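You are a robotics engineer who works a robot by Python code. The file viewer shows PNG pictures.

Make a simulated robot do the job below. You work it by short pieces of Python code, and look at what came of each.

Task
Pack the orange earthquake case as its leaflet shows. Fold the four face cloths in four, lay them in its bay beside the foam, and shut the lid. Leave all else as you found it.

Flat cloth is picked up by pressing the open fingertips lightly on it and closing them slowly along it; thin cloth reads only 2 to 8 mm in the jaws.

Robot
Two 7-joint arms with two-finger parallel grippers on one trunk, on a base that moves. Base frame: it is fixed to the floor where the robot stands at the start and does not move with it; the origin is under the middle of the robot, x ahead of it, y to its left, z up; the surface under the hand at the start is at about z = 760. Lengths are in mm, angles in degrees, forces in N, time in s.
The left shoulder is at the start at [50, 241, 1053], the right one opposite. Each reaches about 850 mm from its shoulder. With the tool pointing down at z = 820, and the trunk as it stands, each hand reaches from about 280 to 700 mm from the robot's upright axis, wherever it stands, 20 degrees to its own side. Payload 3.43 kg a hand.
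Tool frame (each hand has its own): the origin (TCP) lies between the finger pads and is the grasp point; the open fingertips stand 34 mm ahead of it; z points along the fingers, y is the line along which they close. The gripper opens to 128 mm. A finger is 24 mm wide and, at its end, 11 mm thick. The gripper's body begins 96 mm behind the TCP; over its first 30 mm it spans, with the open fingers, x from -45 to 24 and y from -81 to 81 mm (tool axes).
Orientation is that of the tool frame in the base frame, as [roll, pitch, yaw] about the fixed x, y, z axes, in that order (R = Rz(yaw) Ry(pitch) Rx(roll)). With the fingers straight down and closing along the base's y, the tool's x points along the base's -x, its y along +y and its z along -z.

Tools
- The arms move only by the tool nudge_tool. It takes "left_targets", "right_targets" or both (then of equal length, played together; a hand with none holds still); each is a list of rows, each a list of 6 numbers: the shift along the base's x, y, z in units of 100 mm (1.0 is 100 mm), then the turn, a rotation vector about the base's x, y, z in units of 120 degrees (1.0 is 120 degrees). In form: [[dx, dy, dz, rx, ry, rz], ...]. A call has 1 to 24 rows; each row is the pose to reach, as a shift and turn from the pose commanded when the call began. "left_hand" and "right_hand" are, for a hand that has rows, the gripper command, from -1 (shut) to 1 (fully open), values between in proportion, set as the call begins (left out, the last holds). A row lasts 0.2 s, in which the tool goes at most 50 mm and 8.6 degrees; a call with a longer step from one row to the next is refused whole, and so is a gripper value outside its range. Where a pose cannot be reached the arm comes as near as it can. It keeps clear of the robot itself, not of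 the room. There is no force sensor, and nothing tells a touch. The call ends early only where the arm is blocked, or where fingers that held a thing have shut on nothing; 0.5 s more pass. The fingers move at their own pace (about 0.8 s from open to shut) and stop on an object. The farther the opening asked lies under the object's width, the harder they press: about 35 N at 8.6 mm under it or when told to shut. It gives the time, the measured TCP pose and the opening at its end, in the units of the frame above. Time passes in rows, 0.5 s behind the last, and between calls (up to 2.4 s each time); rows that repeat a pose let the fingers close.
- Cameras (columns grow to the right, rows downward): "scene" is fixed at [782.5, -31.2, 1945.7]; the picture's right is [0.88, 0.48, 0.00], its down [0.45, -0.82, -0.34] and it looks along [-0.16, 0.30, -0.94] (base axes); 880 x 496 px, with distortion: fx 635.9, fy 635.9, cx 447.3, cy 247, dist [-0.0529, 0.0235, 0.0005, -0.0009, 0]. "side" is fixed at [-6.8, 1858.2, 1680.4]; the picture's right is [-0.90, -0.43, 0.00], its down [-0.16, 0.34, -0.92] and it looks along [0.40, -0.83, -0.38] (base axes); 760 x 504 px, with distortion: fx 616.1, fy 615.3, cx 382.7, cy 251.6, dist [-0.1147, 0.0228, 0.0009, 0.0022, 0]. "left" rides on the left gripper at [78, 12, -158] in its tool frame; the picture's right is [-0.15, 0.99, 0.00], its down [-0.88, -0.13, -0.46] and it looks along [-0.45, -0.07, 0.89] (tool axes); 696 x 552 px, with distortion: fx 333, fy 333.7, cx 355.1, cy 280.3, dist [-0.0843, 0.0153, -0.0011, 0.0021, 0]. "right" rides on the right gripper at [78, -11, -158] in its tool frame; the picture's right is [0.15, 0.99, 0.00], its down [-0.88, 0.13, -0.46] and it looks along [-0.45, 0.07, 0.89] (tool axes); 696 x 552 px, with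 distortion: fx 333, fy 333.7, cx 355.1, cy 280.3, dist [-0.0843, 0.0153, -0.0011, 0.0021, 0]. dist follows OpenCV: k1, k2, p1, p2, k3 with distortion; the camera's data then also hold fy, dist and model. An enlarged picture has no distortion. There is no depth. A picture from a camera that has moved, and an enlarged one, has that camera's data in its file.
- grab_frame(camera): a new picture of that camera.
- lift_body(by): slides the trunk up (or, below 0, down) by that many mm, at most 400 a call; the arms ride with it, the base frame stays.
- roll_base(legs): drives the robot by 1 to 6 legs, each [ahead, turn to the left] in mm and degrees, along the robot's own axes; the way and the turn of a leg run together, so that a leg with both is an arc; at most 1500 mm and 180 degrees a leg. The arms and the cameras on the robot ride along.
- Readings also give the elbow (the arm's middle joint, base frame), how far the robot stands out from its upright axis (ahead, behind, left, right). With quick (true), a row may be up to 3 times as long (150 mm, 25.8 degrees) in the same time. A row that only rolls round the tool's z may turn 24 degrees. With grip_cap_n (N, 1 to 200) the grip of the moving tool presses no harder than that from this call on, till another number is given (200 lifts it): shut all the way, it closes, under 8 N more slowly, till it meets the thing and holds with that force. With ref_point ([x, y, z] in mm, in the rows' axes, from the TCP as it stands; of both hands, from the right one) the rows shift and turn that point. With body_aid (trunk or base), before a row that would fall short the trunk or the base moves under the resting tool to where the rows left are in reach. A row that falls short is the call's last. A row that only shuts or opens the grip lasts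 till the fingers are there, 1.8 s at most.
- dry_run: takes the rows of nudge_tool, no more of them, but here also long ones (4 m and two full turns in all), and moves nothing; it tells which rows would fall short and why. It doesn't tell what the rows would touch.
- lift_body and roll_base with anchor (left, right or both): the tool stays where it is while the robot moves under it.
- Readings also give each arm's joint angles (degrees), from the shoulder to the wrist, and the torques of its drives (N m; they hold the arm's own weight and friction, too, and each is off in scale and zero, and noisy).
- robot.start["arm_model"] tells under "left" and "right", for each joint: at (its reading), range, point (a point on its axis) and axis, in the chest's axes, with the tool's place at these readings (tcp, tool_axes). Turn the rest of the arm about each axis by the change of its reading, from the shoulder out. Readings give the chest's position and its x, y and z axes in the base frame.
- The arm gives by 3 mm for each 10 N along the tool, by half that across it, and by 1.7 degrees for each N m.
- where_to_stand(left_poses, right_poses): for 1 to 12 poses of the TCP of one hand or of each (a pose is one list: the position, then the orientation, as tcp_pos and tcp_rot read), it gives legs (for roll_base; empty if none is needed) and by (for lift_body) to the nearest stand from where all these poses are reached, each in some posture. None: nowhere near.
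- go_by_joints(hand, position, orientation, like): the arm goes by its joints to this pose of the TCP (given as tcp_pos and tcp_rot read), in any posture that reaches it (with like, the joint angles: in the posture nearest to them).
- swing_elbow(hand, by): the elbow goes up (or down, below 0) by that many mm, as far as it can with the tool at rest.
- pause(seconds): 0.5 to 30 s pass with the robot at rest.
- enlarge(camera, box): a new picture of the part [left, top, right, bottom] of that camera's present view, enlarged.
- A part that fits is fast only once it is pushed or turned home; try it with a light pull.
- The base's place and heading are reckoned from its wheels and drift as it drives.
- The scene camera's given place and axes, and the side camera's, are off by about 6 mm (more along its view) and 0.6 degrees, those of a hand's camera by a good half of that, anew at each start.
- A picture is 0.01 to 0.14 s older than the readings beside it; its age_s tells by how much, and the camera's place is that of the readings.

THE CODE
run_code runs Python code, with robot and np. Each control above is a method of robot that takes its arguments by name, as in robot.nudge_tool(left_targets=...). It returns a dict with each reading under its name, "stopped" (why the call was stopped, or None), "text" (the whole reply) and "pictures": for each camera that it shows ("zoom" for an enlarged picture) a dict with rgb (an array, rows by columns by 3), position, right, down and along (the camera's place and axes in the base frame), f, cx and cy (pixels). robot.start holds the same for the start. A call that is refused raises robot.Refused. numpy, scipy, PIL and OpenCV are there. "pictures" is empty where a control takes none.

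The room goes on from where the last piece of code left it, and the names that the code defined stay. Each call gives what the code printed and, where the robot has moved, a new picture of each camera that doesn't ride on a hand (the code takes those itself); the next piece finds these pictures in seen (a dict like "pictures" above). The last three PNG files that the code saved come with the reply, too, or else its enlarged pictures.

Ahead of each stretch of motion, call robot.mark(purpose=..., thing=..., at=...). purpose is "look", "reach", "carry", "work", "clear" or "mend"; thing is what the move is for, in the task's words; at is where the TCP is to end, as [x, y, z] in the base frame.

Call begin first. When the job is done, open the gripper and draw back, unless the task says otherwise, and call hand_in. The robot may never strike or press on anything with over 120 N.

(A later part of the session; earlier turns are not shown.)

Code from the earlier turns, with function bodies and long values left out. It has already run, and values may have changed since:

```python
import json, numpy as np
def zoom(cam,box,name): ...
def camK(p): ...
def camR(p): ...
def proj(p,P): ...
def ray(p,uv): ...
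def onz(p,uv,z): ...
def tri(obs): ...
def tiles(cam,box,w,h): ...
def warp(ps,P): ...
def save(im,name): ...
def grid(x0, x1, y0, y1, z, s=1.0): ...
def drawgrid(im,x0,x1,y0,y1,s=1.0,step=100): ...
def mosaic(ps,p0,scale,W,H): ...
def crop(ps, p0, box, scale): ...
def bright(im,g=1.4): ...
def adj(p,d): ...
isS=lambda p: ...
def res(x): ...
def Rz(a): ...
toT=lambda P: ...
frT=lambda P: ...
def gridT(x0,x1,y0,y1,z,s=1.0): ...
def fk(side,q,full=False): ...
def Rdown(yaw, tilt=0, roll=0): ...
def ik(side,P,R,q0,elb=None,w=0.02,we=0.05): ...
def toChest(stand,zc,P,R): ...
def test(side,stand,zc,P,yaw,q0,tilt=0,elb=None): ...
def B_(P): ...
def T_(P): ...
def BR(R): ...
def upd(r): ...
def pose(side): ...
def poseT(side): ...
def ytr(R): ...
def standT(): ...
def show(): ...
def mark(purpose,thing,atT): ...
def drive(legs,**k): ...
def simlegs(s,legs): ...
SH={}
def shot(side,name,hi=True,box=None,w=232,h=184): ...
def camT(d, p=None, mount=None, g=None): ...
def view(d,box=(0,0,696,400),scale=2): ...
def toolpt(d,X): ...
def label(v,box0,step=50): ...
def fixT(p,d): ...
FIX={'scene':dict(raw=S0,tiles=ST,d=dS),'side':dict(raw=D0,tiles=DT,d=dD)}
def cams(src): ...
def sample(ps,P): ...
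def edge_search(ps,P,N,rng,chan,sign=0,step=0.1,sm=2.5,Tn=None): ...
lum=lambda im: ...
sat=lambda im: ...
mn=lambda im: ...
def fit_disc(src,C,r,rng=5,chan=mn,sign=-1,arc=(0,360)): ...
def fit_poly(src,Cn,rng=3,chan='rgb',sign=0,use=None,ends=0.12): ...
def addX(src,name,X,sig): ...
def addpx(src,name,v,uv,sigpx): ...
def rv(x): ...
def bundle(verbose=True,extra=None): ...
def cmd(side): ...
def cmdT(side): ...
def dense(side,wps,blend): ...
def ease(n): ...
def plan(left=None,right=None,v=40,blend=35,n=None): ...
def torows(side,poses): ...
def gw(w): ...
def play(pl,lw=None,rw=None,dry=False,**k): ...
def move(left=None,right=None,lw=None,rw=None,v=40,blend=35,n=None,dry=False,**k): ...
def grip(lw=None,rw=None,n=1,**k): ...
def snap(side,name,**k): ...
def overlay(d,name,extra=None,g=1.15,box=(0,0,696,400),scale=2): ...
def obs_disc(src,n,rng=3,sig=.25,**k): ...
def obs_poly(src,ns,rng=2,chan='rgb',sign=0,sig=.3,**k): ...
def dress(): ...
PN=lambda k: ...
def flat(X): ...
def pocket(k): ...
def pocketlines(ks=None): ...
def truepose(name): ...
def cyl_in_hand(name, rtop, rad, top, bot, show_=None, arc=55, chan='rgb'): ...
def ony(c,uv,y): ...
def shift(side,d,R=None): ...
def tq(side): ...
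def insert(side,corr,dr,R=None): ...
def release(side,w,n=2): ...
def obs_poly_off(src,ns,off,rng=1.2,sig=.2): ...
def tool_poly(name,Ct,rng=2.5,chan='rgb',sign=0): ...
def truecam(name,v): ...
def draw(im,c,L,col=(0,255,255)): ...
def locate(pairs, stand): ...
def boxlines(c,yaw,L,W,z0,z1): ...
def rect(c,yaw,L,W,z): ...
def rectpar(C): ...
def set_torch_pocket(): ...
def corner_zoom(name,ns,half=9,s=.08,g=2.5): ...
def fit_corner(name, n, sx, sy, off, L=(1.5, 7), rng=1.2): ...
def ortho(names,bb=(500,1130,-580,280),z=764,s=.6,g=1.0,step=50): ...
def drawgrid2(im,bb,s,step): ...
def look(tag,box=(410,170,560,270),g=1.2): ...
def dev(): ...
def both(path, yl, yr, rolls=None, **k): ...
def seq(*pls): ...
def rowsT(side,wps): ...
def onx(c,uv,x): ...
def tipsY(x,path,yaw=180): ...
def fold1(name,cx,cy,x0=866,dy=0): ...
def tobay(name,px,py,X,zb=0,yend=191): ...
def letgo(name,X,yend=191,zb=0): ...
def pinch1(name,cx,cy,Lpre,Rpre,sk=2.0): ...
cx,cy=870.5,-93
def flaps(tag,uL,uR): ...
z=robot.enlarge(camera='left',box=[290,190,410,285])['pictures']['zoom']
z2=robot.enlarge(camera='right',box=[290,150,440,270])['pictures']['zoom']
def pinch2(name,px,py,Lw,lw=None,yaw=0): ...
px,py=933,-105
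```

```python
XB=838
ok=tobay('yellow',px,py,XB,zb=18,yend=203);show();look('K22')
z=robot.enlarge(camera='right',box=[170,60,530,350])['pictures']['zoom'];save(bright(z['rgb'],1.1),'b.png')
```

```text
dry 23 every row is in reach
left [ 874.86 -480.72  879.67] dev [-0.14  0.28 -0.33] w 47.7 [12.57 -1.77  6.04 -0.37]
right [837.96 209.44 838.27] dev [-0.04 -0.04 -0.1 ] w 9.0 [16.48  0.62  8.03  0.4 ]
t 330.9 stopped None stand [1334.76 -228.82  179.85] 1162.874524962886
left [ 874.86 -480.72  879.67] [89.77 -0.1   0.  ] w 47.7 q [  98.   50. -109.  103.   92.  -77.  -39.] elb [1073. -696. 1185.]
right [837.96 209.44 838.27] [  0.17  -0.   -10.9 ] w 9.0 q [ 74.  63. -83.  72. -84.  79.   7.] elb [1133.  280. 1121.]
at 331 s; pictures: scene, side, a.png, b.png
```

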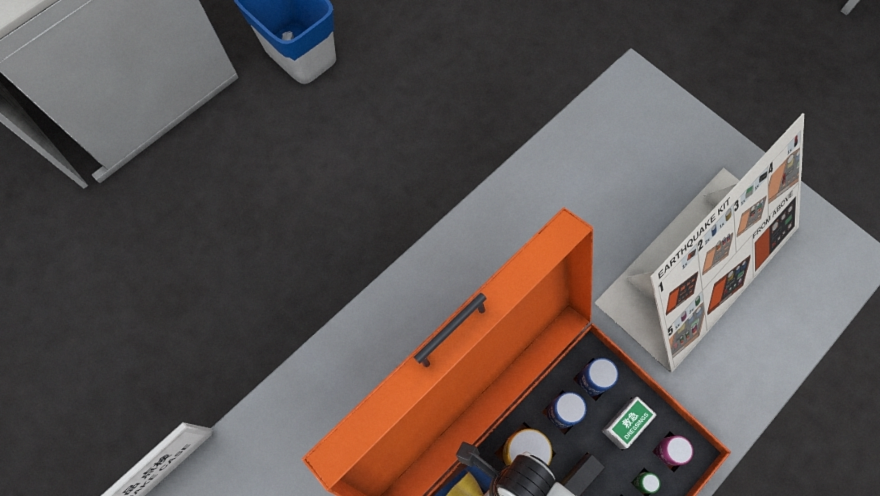

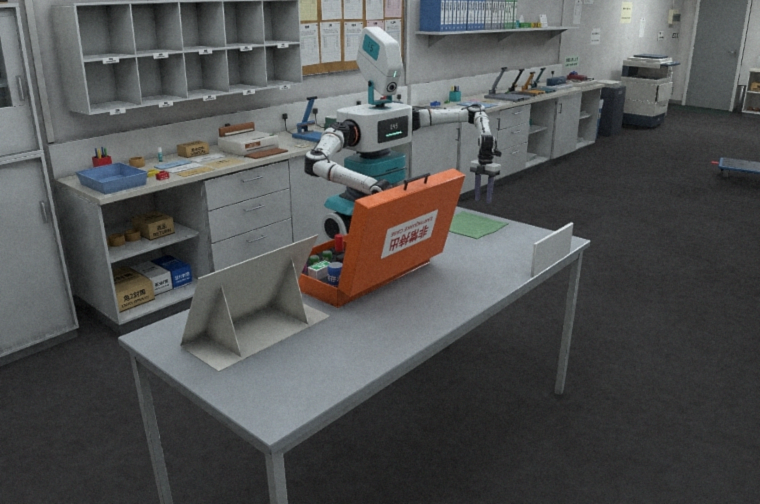

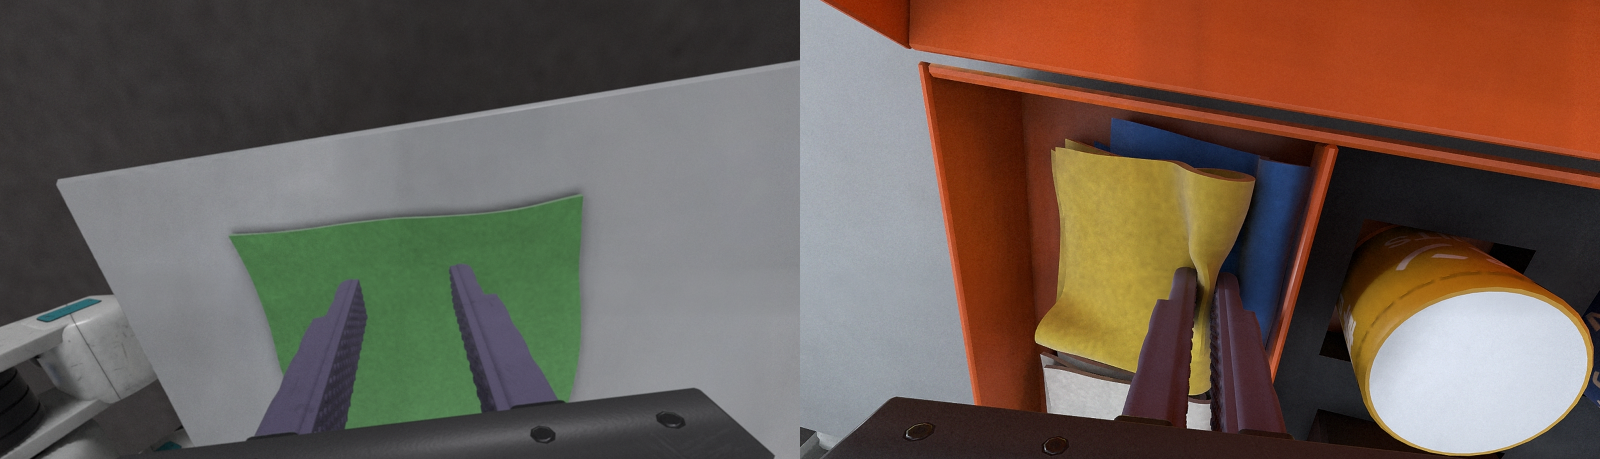

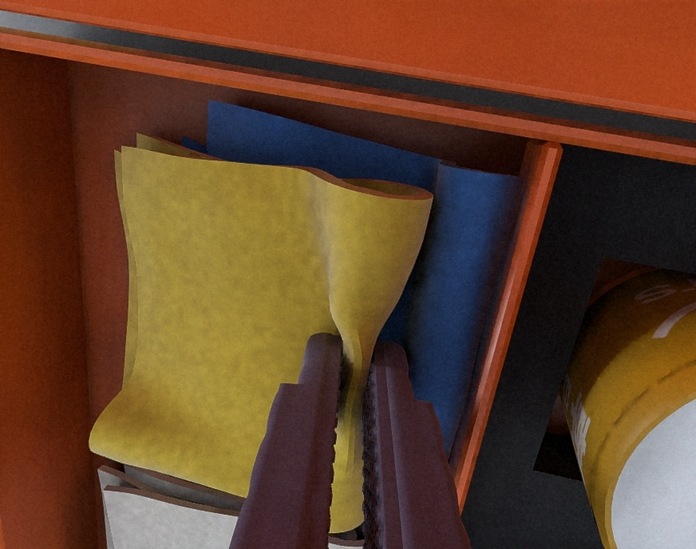

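```python
d=SH['K22R'];zc=camT(d,z)
z2=robot.enlarge(camera='right',box=[360,120,480,215])['pictures']['zoom'];save(bright(z2['rgb'],2.0),'a.png')
z3=robot.enlarge(camera='scene',box=[400,420,540,496])['pictures']['zoom'];save(bright(z3['rgb'],1.5),'b.png')
sc=fixT(z3,FIX['scene']['d'])
print('blue far corner at crease',tri([(zc,(520,178)),(sc,(468,246))]))
print('blue kink',tri([(zc,(442,165)),(sc,(403,313))]))
for nm,uv,zz in(('Y L1',(121,147),793),('Y L2',(114,151),788),('Y L3/4',(136,133),785),('fold side',(90,445),800),('blue L1',(209,100),782),('blue L2',(182,137),777)): print(nm,onz(zc,uv,zz))
```

```text
blue far corner at crease (array([768.54, 241.97, 816.83]), [0.7, 0.7])
blue kink (array([769.08, 218.75, 797.28]), [0.9, 0.9])
Y L1 [781.22 112.75 793.  ]
Y L2 [783.44 107.18 788.  ]
Y L3/4 [776.83 113.79 785.  ]
fold side [896.55  98.43 800.  ]
blue L1 [763.19 138.43 782.  ]
blue L2 [776.2  126.65 777.  ]
at 331 s; pictures: a.png, b.png
```

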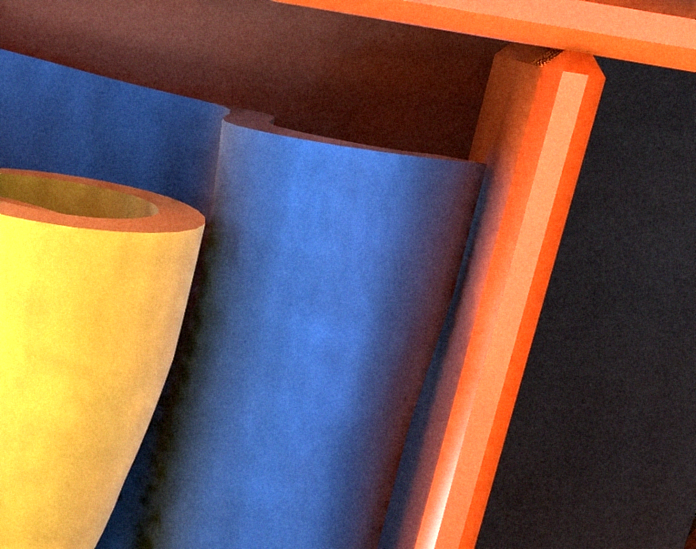

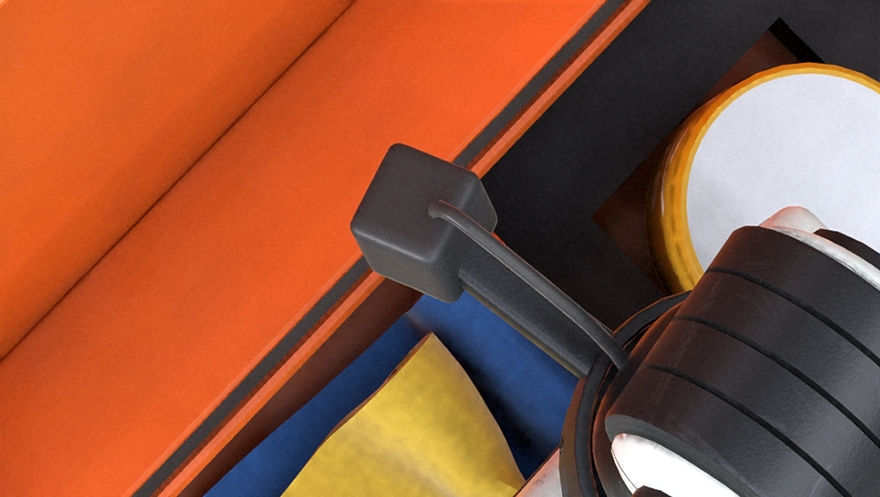

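```python
mark('mend','blue face cloth',(XB,185,826))
move(right=tipsY(XB,[(201,787,4)],0),n=3);dev()
e=poseT('right')[0][2]-cmdT('right')[0][2]
if e<1.2:
    move(right=tipsY(XB,[(201,783,4)],0),n=1);dev();e=poseT('right')[0][2]-cmdT('right')[0][2]
if 1.2<=e<7:
    p,R=cmdT('right');move(right=[(p+[0,-21,0],R)],n=4);dev()
look('K23');z=robot.enlarge(camera='right',box=[170,60,530,350])['pictures']['zoom'];save(bright(z['rgb'],1.3),'b.png')
z3=robot.enlarge(camera='scene',box=[400,420,540,496])['pictures']['zoom'];save(bright(z3['rgb'],1.5),'c.png')
```

```text
off by right [-0.3   0.46  2.96]
left [ 875.31 -480.76  879.77] dev [ 0.31  0.24 -0.23] w 47.7 [12.59 -1.52  5.9  -0.64]
right [837.55 203.69 823.87] dev [-0.45  0.32  2.96] w 8.8 [13.49 -0.24  6.43  0.58]
off by right [-0.08  1.29  3.16]
left [ 875.21 -480.79  879.77] dev [ 0.21  0.21 -0.23] w 47.7 [12.5  -1.31  5.98 -0.45]
right [837.45 183.54 824.07] dev [-0.55  1.17  3.16] w 8.8 [12.62 -0.91  6.01  1.19]
at 333 s; pictures: scene, side, a.png, b.png, c.png
```

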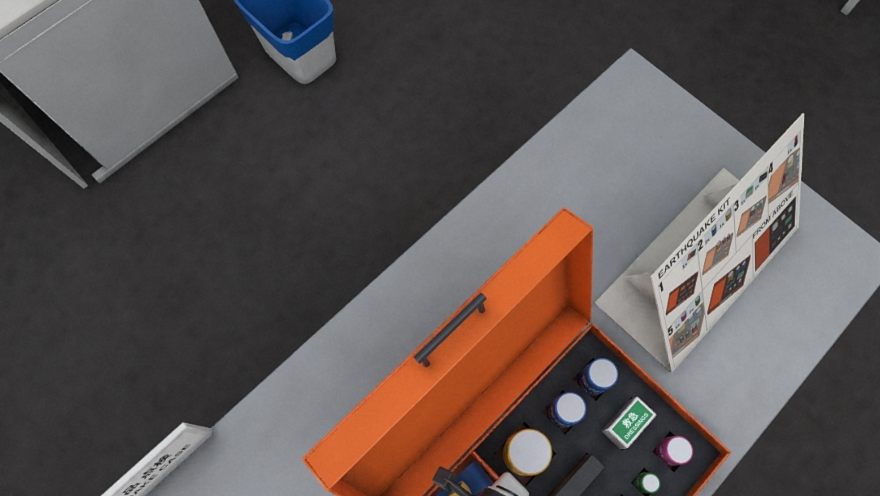

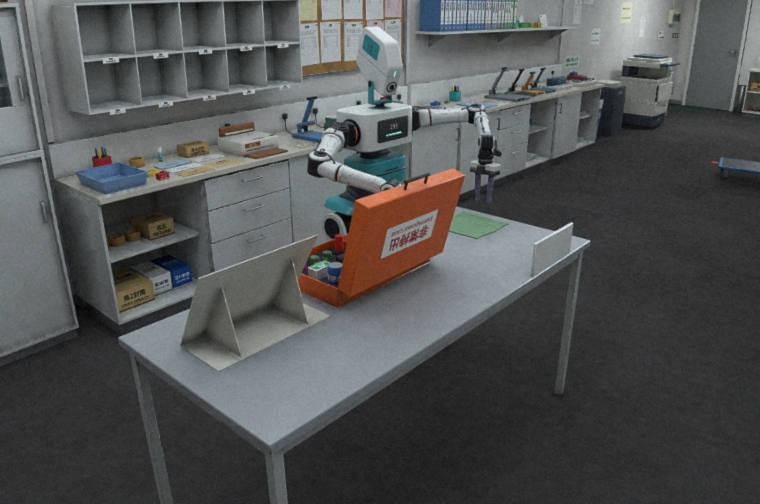

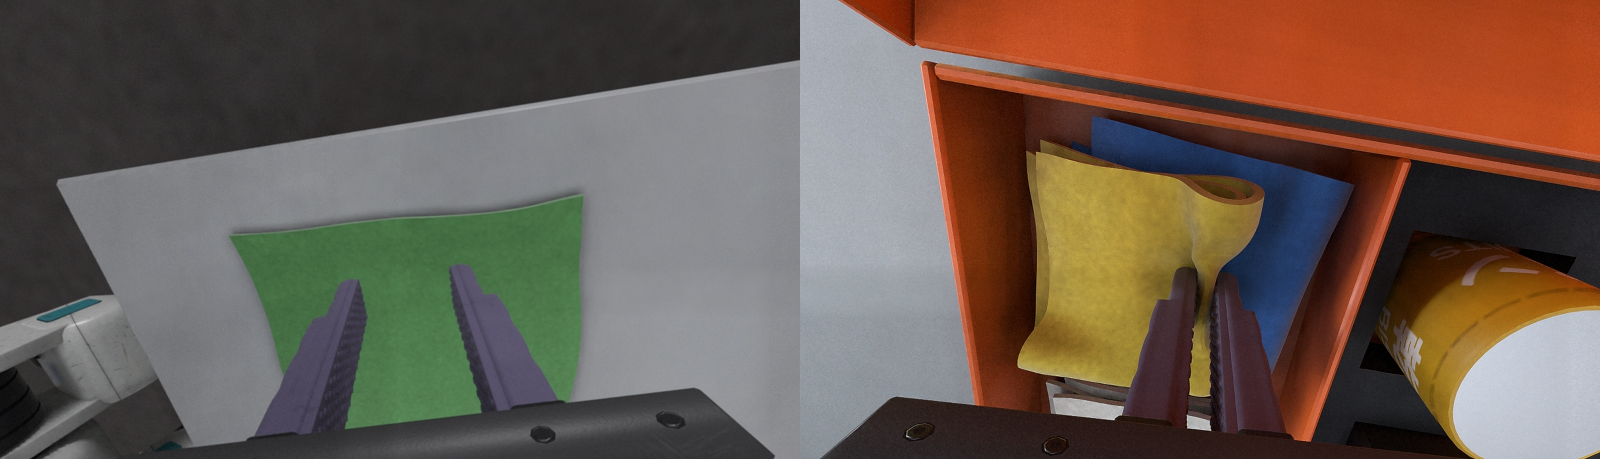

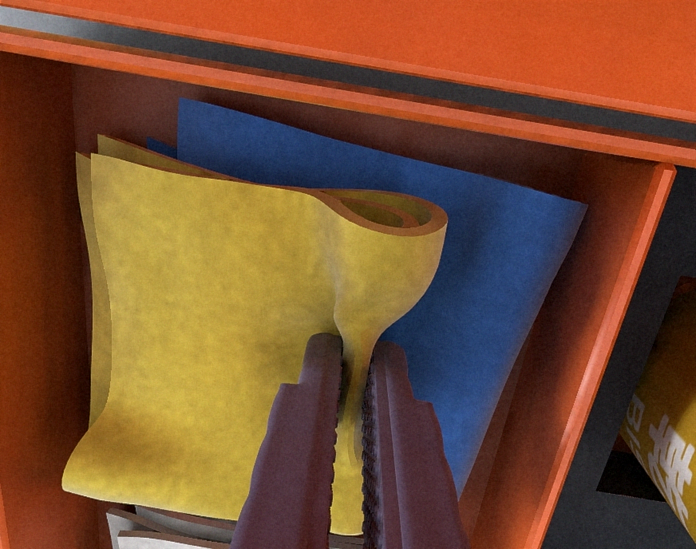

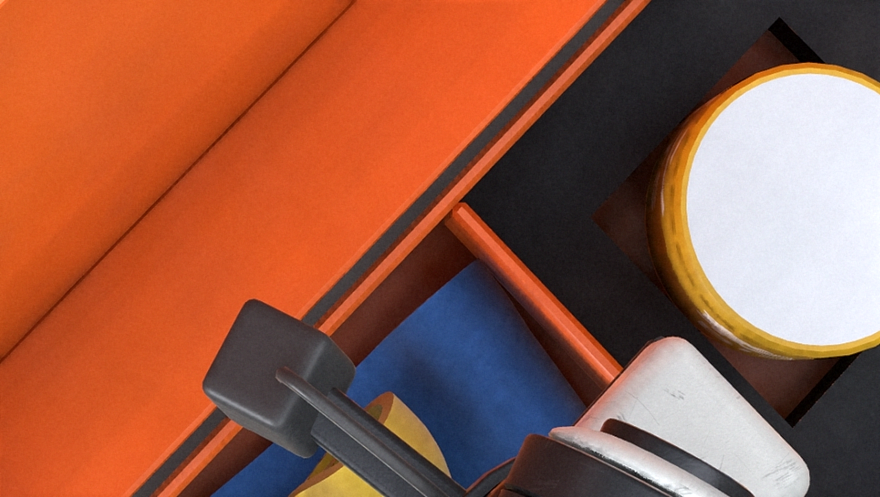

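```python
print(poseT('right')); print(poseT('left')); print(standT())
look('y_now')
```

```text
(array([837.45, 183.54, 824.07]), array([[-1.  , -0.  , -0.01],
       [-0.  ,  1.  , -0.07],
       [ 0.01, -0.07, -1.  ]]))
(array([ 875.21, -480.79,  879.77]), array([[-0., -1., -0.],
       [-1.,  0., -0.],
       [ 0.,  0., -1.]]))
(array([1335.28, -229.04,  179.85]), np.float64(1162.874524962886))
at 333 s; pictures: a.png, b.png
```

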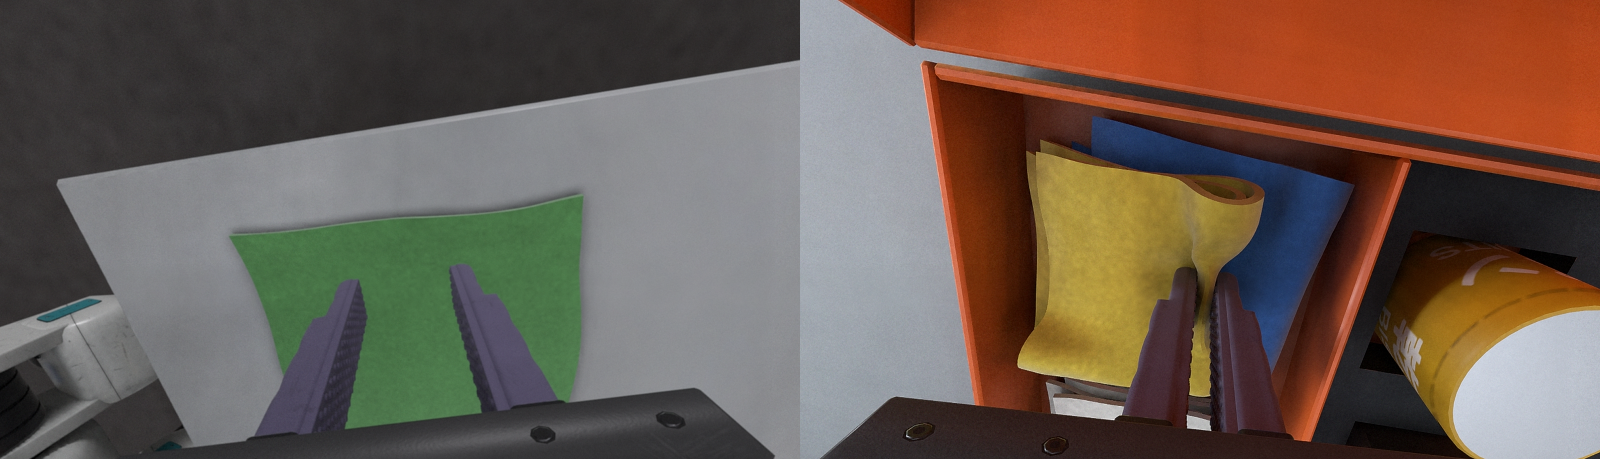

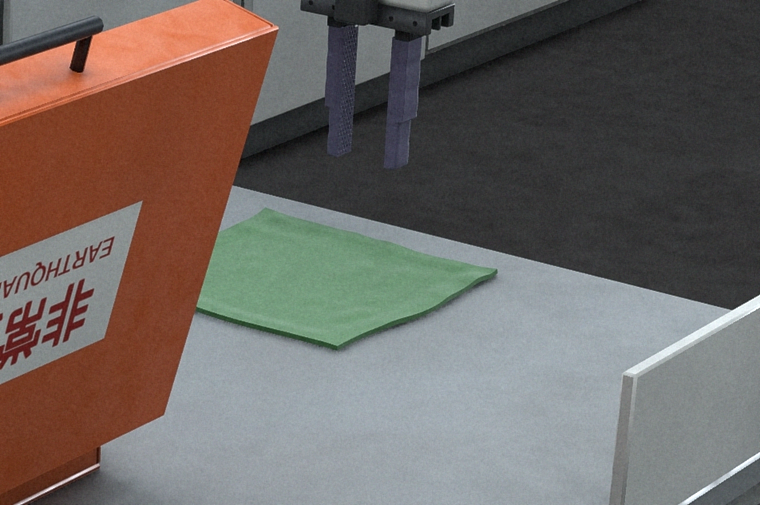

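```python
mark('carry','yellow face cloth',(838,201,838))
r=move(right=tipsY(838,[(184,800,7),(196,805,11)],0),n=3);dev()
d=snap('right','y_drag',w=348,h=276);v=view(d,(0,0,696,400),1.3);save(bright(v['rgb'],1.15),'a.png')
```

```text
left [ 875.05 -480.64  879.47] dev [ 0.05  0.36 -0.53] w 47.7 [13.15 -1.44  5.85 -0.19]
right [837.92 202.76 837.97] dev [-0.08  0.27 -0.4 ] w 8.8 [16.24  0.12  8.24  0.57]
at 334 s; pictures: scene, side, a.png
```

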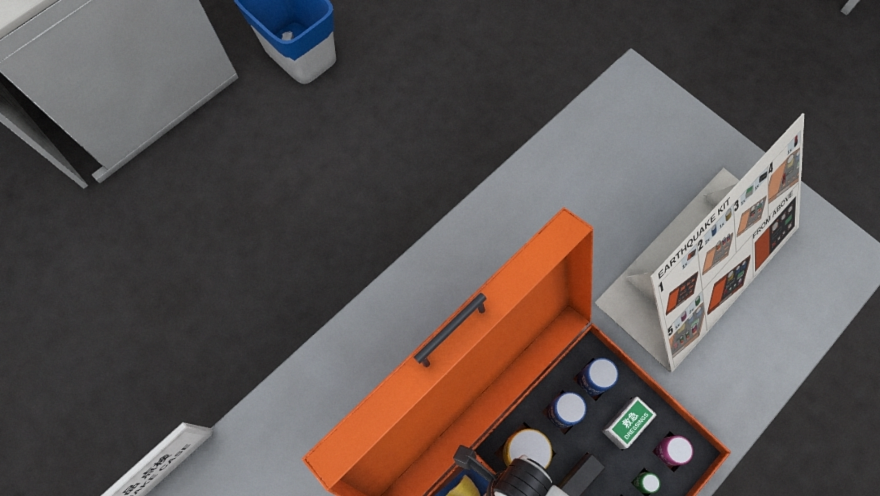

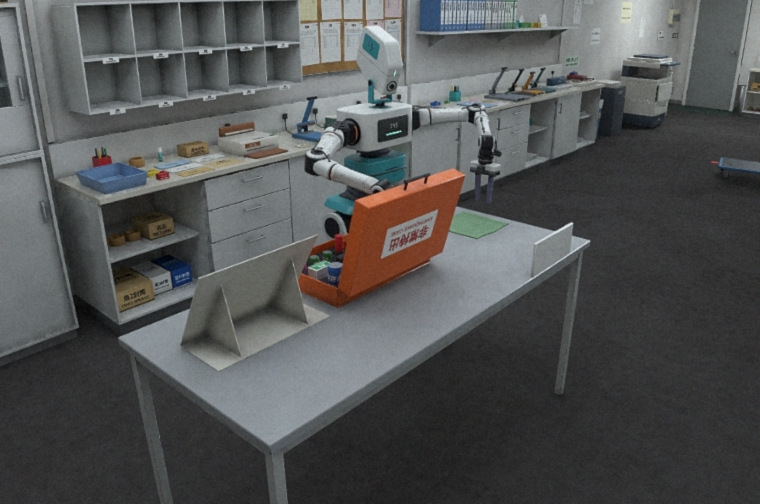

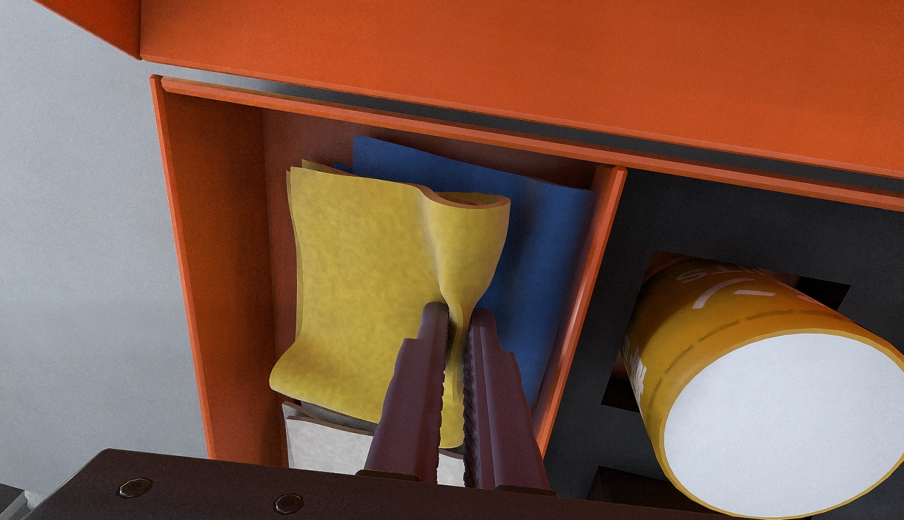

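```python
letgo('yellow',838,yend=196,zb=18)
d=snap('right','y_rel',w=348,h=276);v=view(d,(0,0,696,480),1.6);save(bright(v['rgb'],1.2),'a.png')
```

```text
left [ 874.88 -480.5   879.67] dev [-0.12  0.5  -0.33] w 47.7 [12.59 -1.03  6.12 -0.31]
right [838.11 176.17 930.87] dev [ 0.11  0.17 -0.13] w 31.9 [16.14 -1.34  8.49 -0.09]
at 337 s; pictures: scene, side, a.png
```

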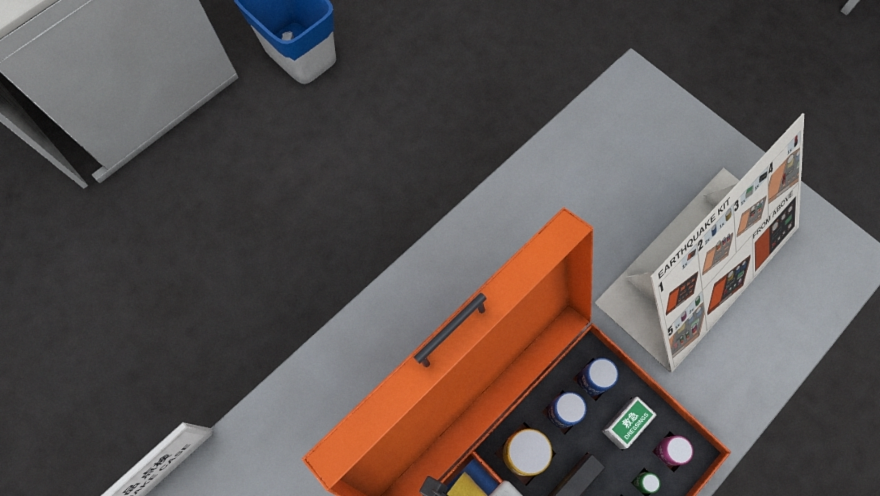

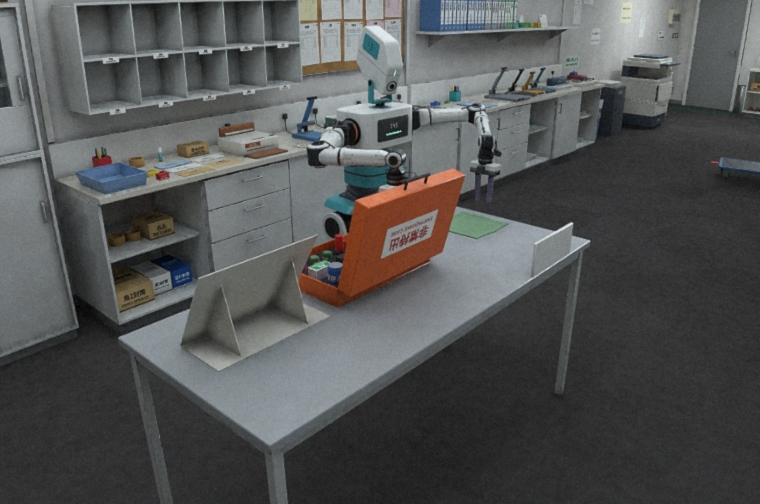

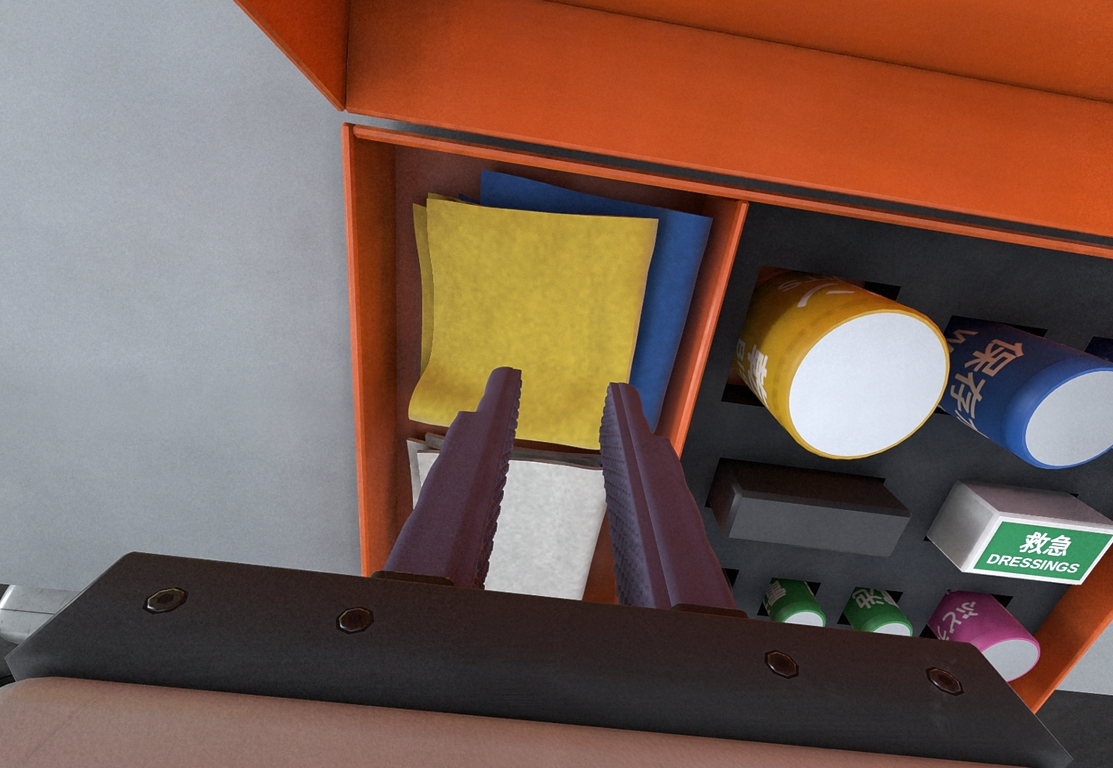

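```python
z=robot.enlarge(camera='right',box=[230,95,470,320])['pictures']['zoom'];save(bright(z['rgb'],1.25),'a.png')
dl=snap('left','g_hover',w=348,h=276)
o=ortho(['g_hover'],bb=(700,1100,-580,-200),z=764,s=1.8,step=50);save(o[0],'b.png')
o=ortho(['y_rel'],bb=(740,1080,50,290),z=795,s=2.5,step=20);save(o[0],'c.png')
```

```text
at 337 s; pictures: a.png, b.png, c.png
```

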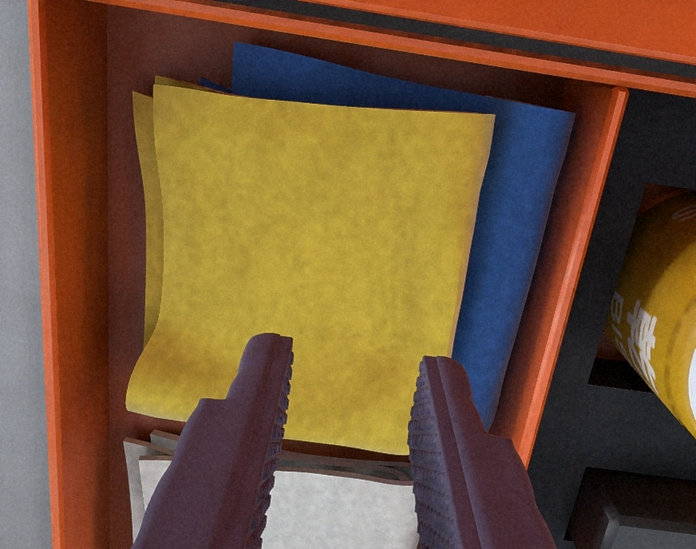

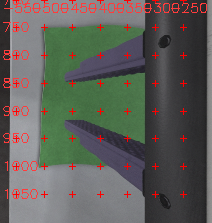

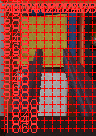

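```python
o=ortho(['g_hover'],bb=(700,1100,-580,-200),z=764,s=.5,step=50);save(o[0],'a.png')
o=ortho(['y_rel'],bb=(740,1080,50,290),z=795,s=.4,step=50,g=1.2);save(o[0],'b.png')
z=robot.enlarge(camera='side',box=[420,190,530,260])['pictures']['zoom'];save(bright(z['rgb'],1.2),'c.png')
```

```text
at 337 s; pictures: a.png, b.png, c.png
```

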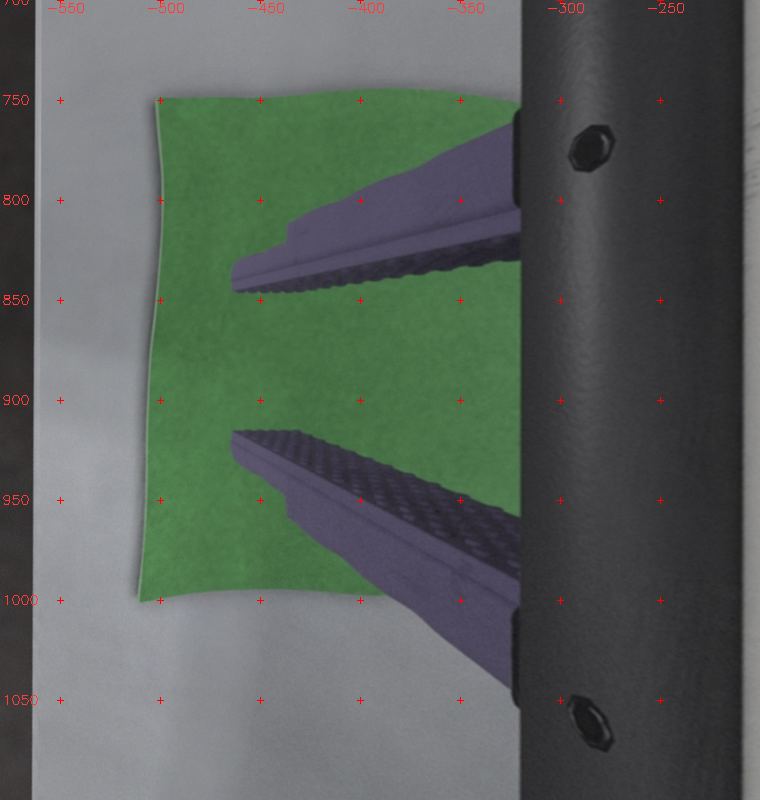

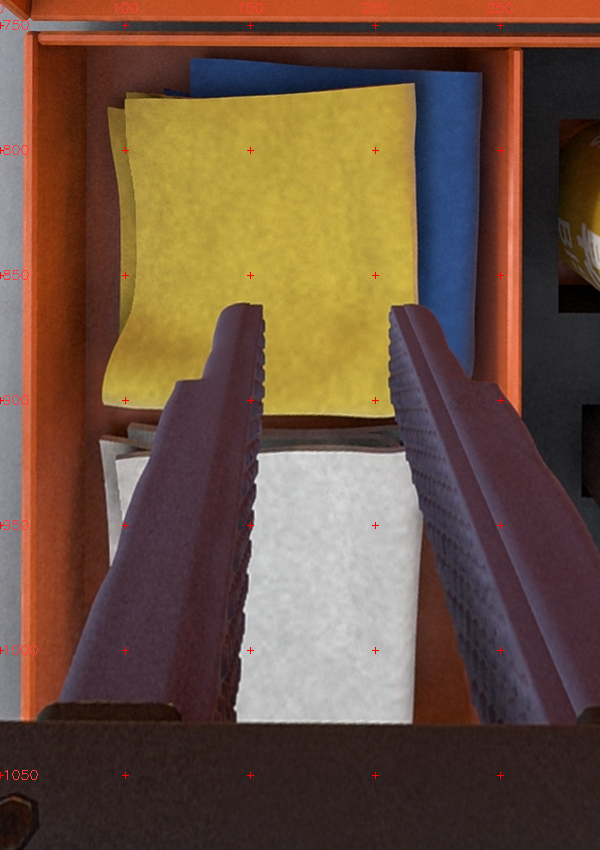

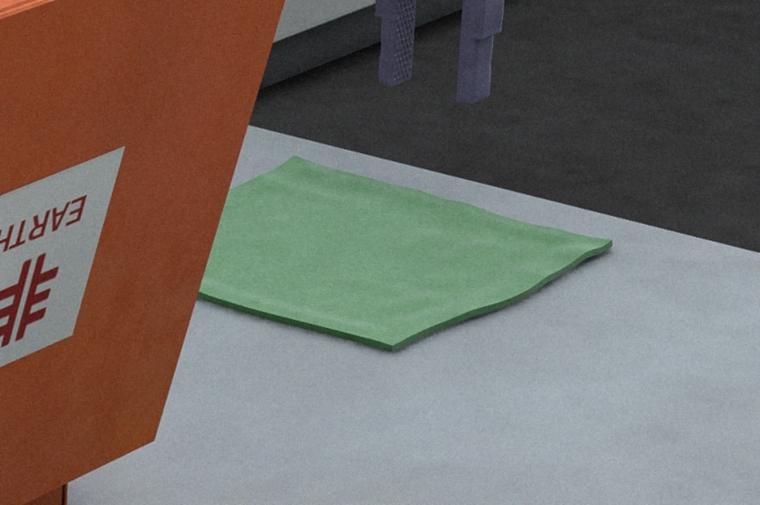

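```python
ok=pinch1('green',871,-381,[],[((875,30,928),Rdown(35)),((876,-200,890),Rdown(85))],sk=1.8)
print(ok)
look('g_p1')
```

```text
gap 200.03239737602465
dry 17 every row is in reach
left [ 869.31 -480.55  797.67] dev [0.11 0.45 2.37] w 47.5 [10.84 -0.55  4.38  0.06]
right [ 873.04 -280.79  797.37] dev [0.24 0.21 2.07] w 47.9 [16.27 -3.09  5.77  0.91]
off by left [-0.63  1.58  2.77]
left [ 868.03 -479.76  798.07] dev [-1.17  1.24  2.77] w 4.3 [10.16  0.39  3.56  0.08]
right [ 872.57 -281.51  797.67] dev [-0.23 -0.51  2.37] w 4.9 [16.06 -1.73  5.45  1.26]
True
at 344 s; pictures: scene, side, a.png, b.png
```

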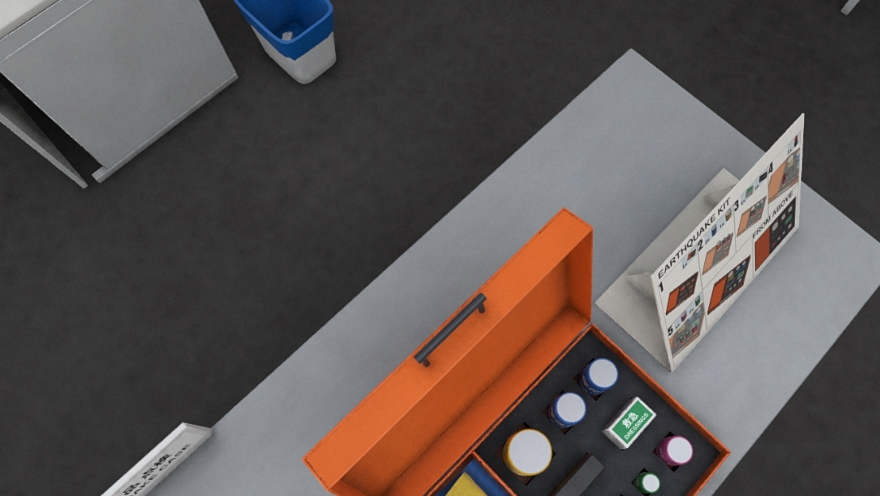

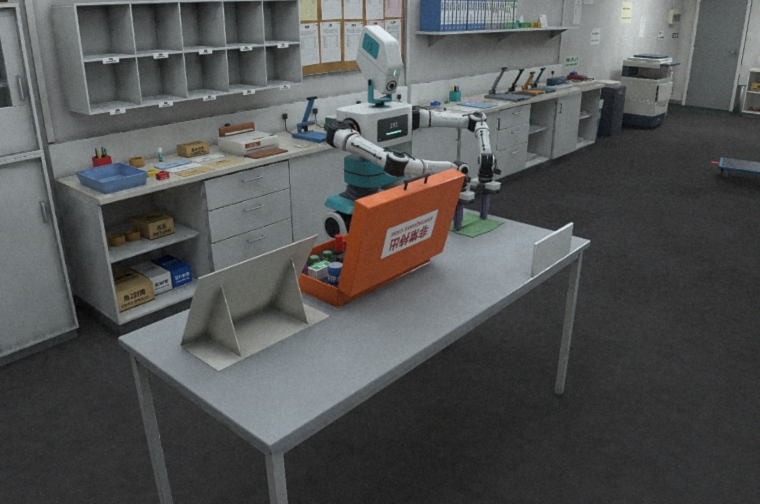

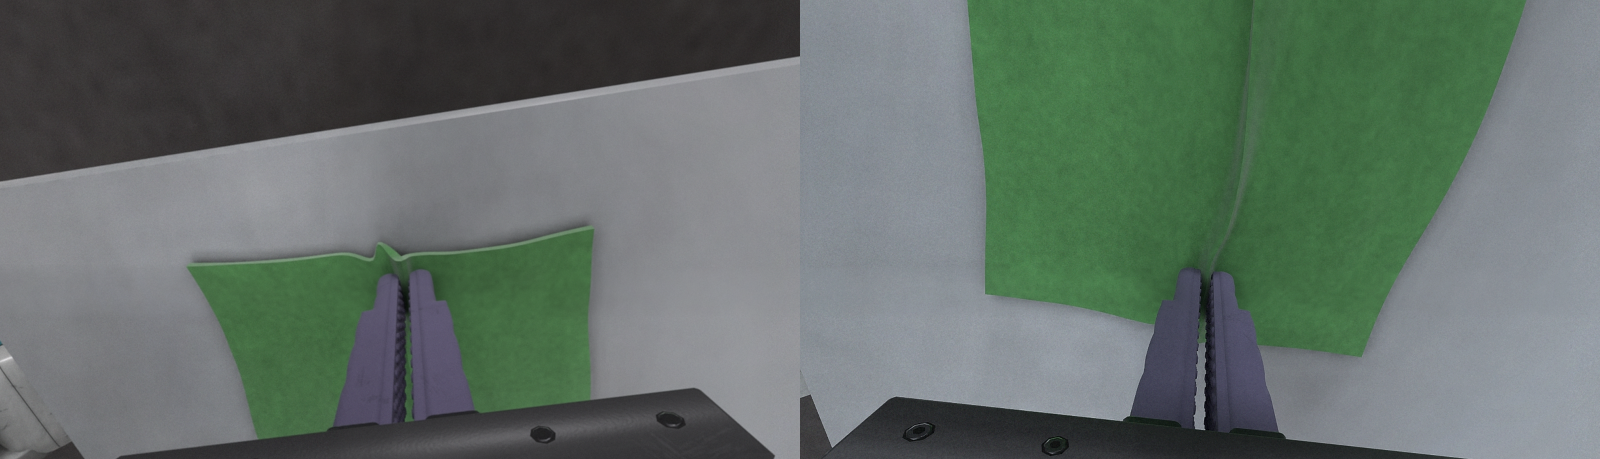

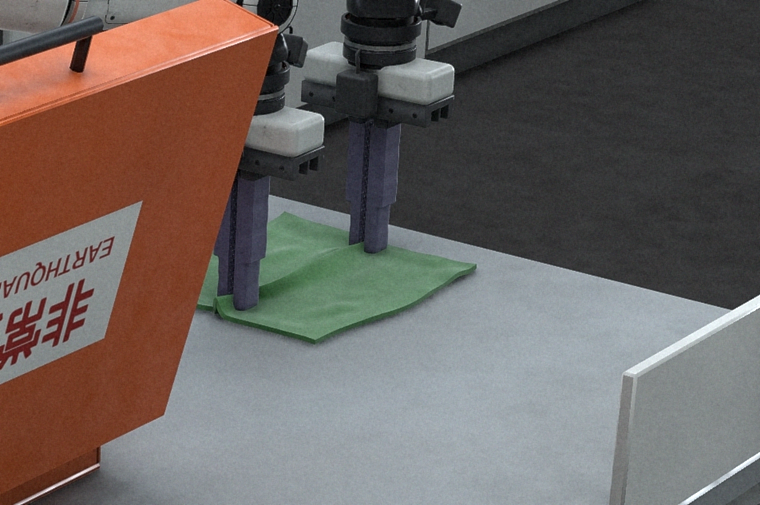

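```python
flaps('g_p1',[(188,266),(593,229)],[(986-800,294),(1361-800,356)])
```

```text
g_p1 L near 111.0 far 98.1 [-511.91 -500.53]
g_p1 R near 114.9 far 95.9 [-263.96 -254.52]
at 344 s; pictures: none, as the robot has not moved
```

```python
ok=fold1('green',871,-381,x0=860);print(ok)
look('g_f1')
o=ortho(['g_f1L','g_f1R'],bb=(800,1080,-560,-200),z=768,s=.5,step=50,g=1.1);save(np.hstack(o),'c.png')
```

```text
left [ 859.84 -481.07  922.17] dev [-0.16 -0.07  0.17] w 4.3 [12.31 -1.67  5.79 -0.97]
right [ 860.06 -280.87  921.97] dev [ 0.06  0.13 -0.03] w 4.5 [20.14 -2.24  7.68  0.08]
dry 17 every row is in reach
left [ 985.2  -480.76  807.07] dev [-0.63  0.24  0.01] w 4.3 [7.55 0.77 4.01 2.06]
right [ 986.66 -280.71  806.97] dev [ 0.84  0.29 -0.09] w 4.3 [15.66 -2.42  7.93  1.58]
True
at 351 s; pictures: scene, side, a.png, b.png, c.png
```

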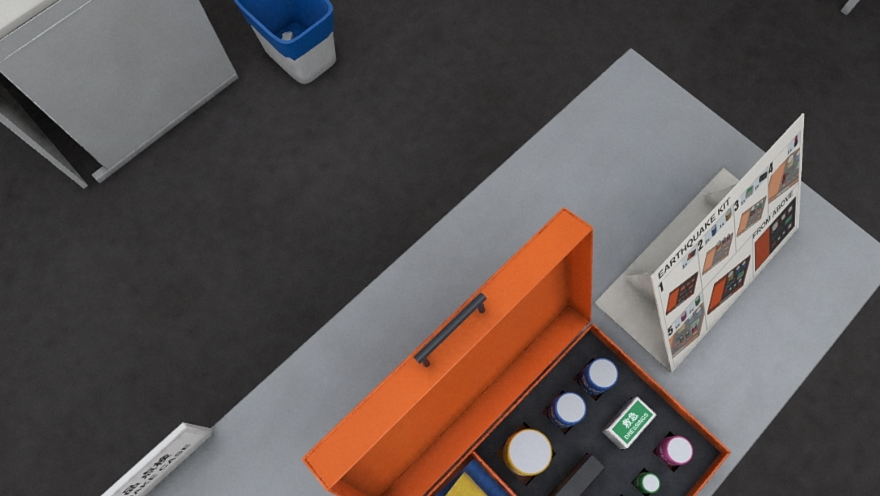

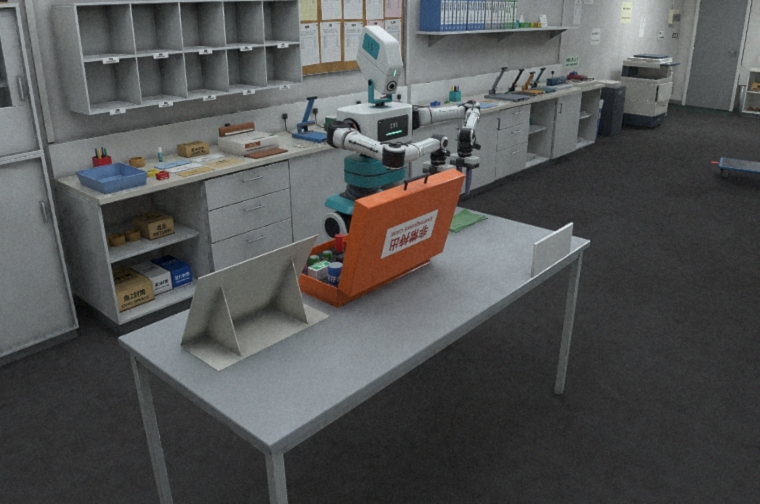

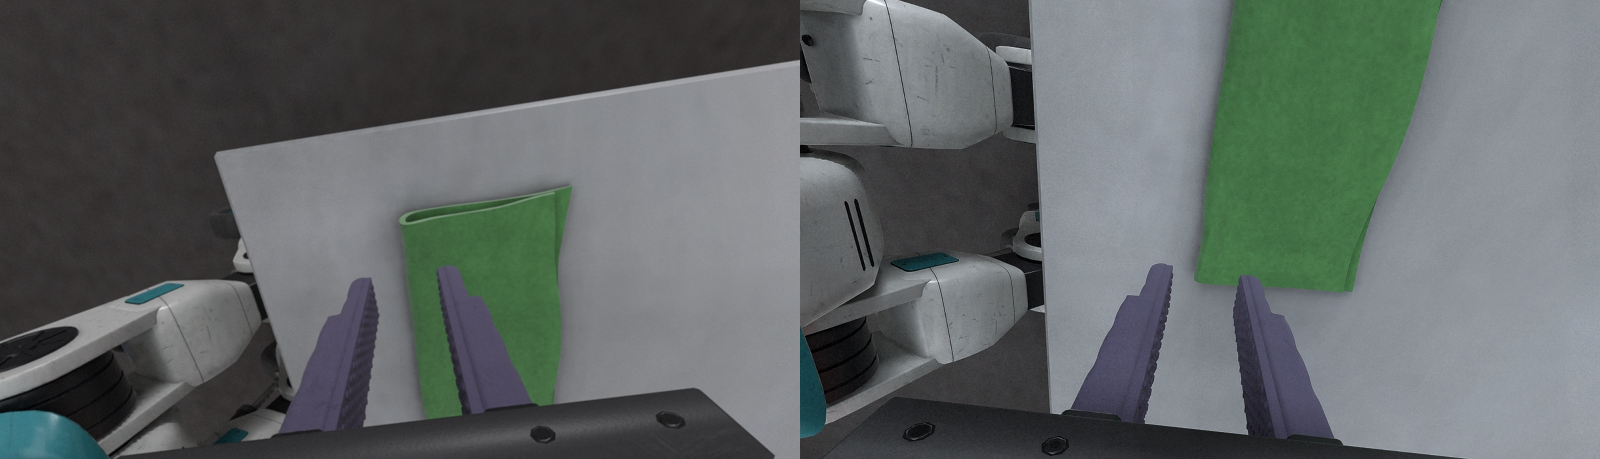

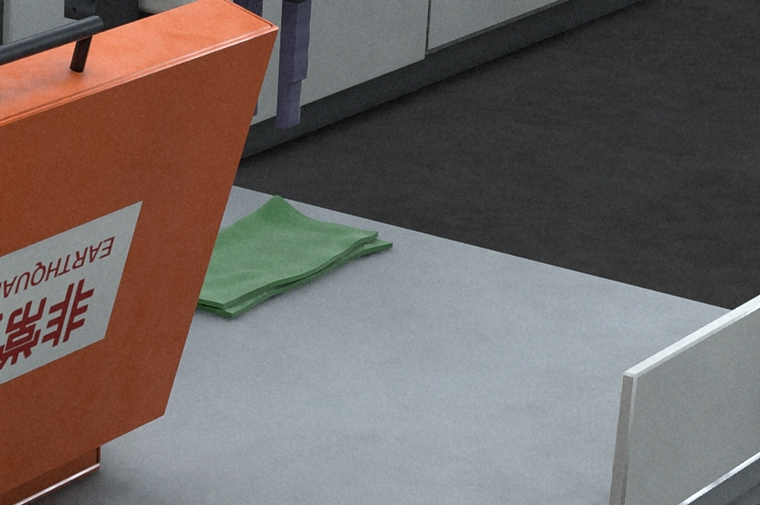

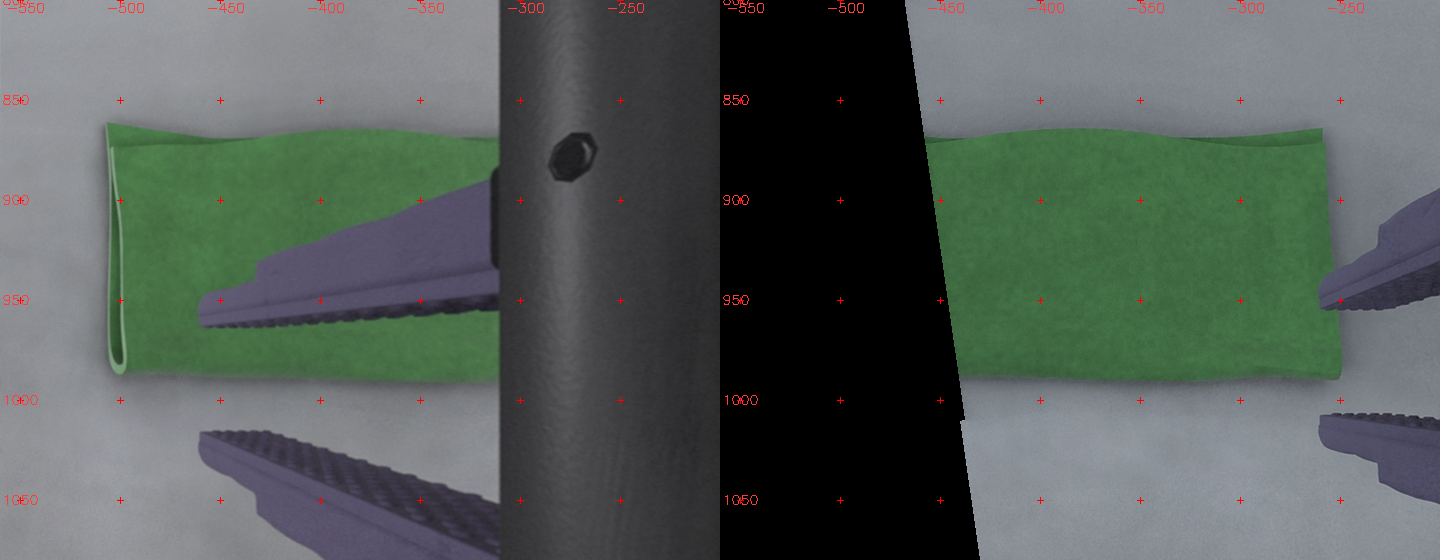

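```python
ok=pinch2('green',927,-387,[((985,-620,940),None)],yaw=0);print(ok)
if ok:
    d=snap('right','g_p2',w=348,h=276);v=view(d,(0,0,696,480),1.4);save(bright(v['rgb'],1.2),'a.png')
```

```text
gap 201.35802075790605
dry 15 right hand would fall short: row 13, 14, 15 (row 13: the arm would meet the robot's body; short by 14.0 mm and 0.0 degrees; the last pose is in reach with the trunk moved by -50.0 mm; with body_aid the robot looks for a place from which the rows are in reach)
False
at 351 s; pictures: scene, side
```

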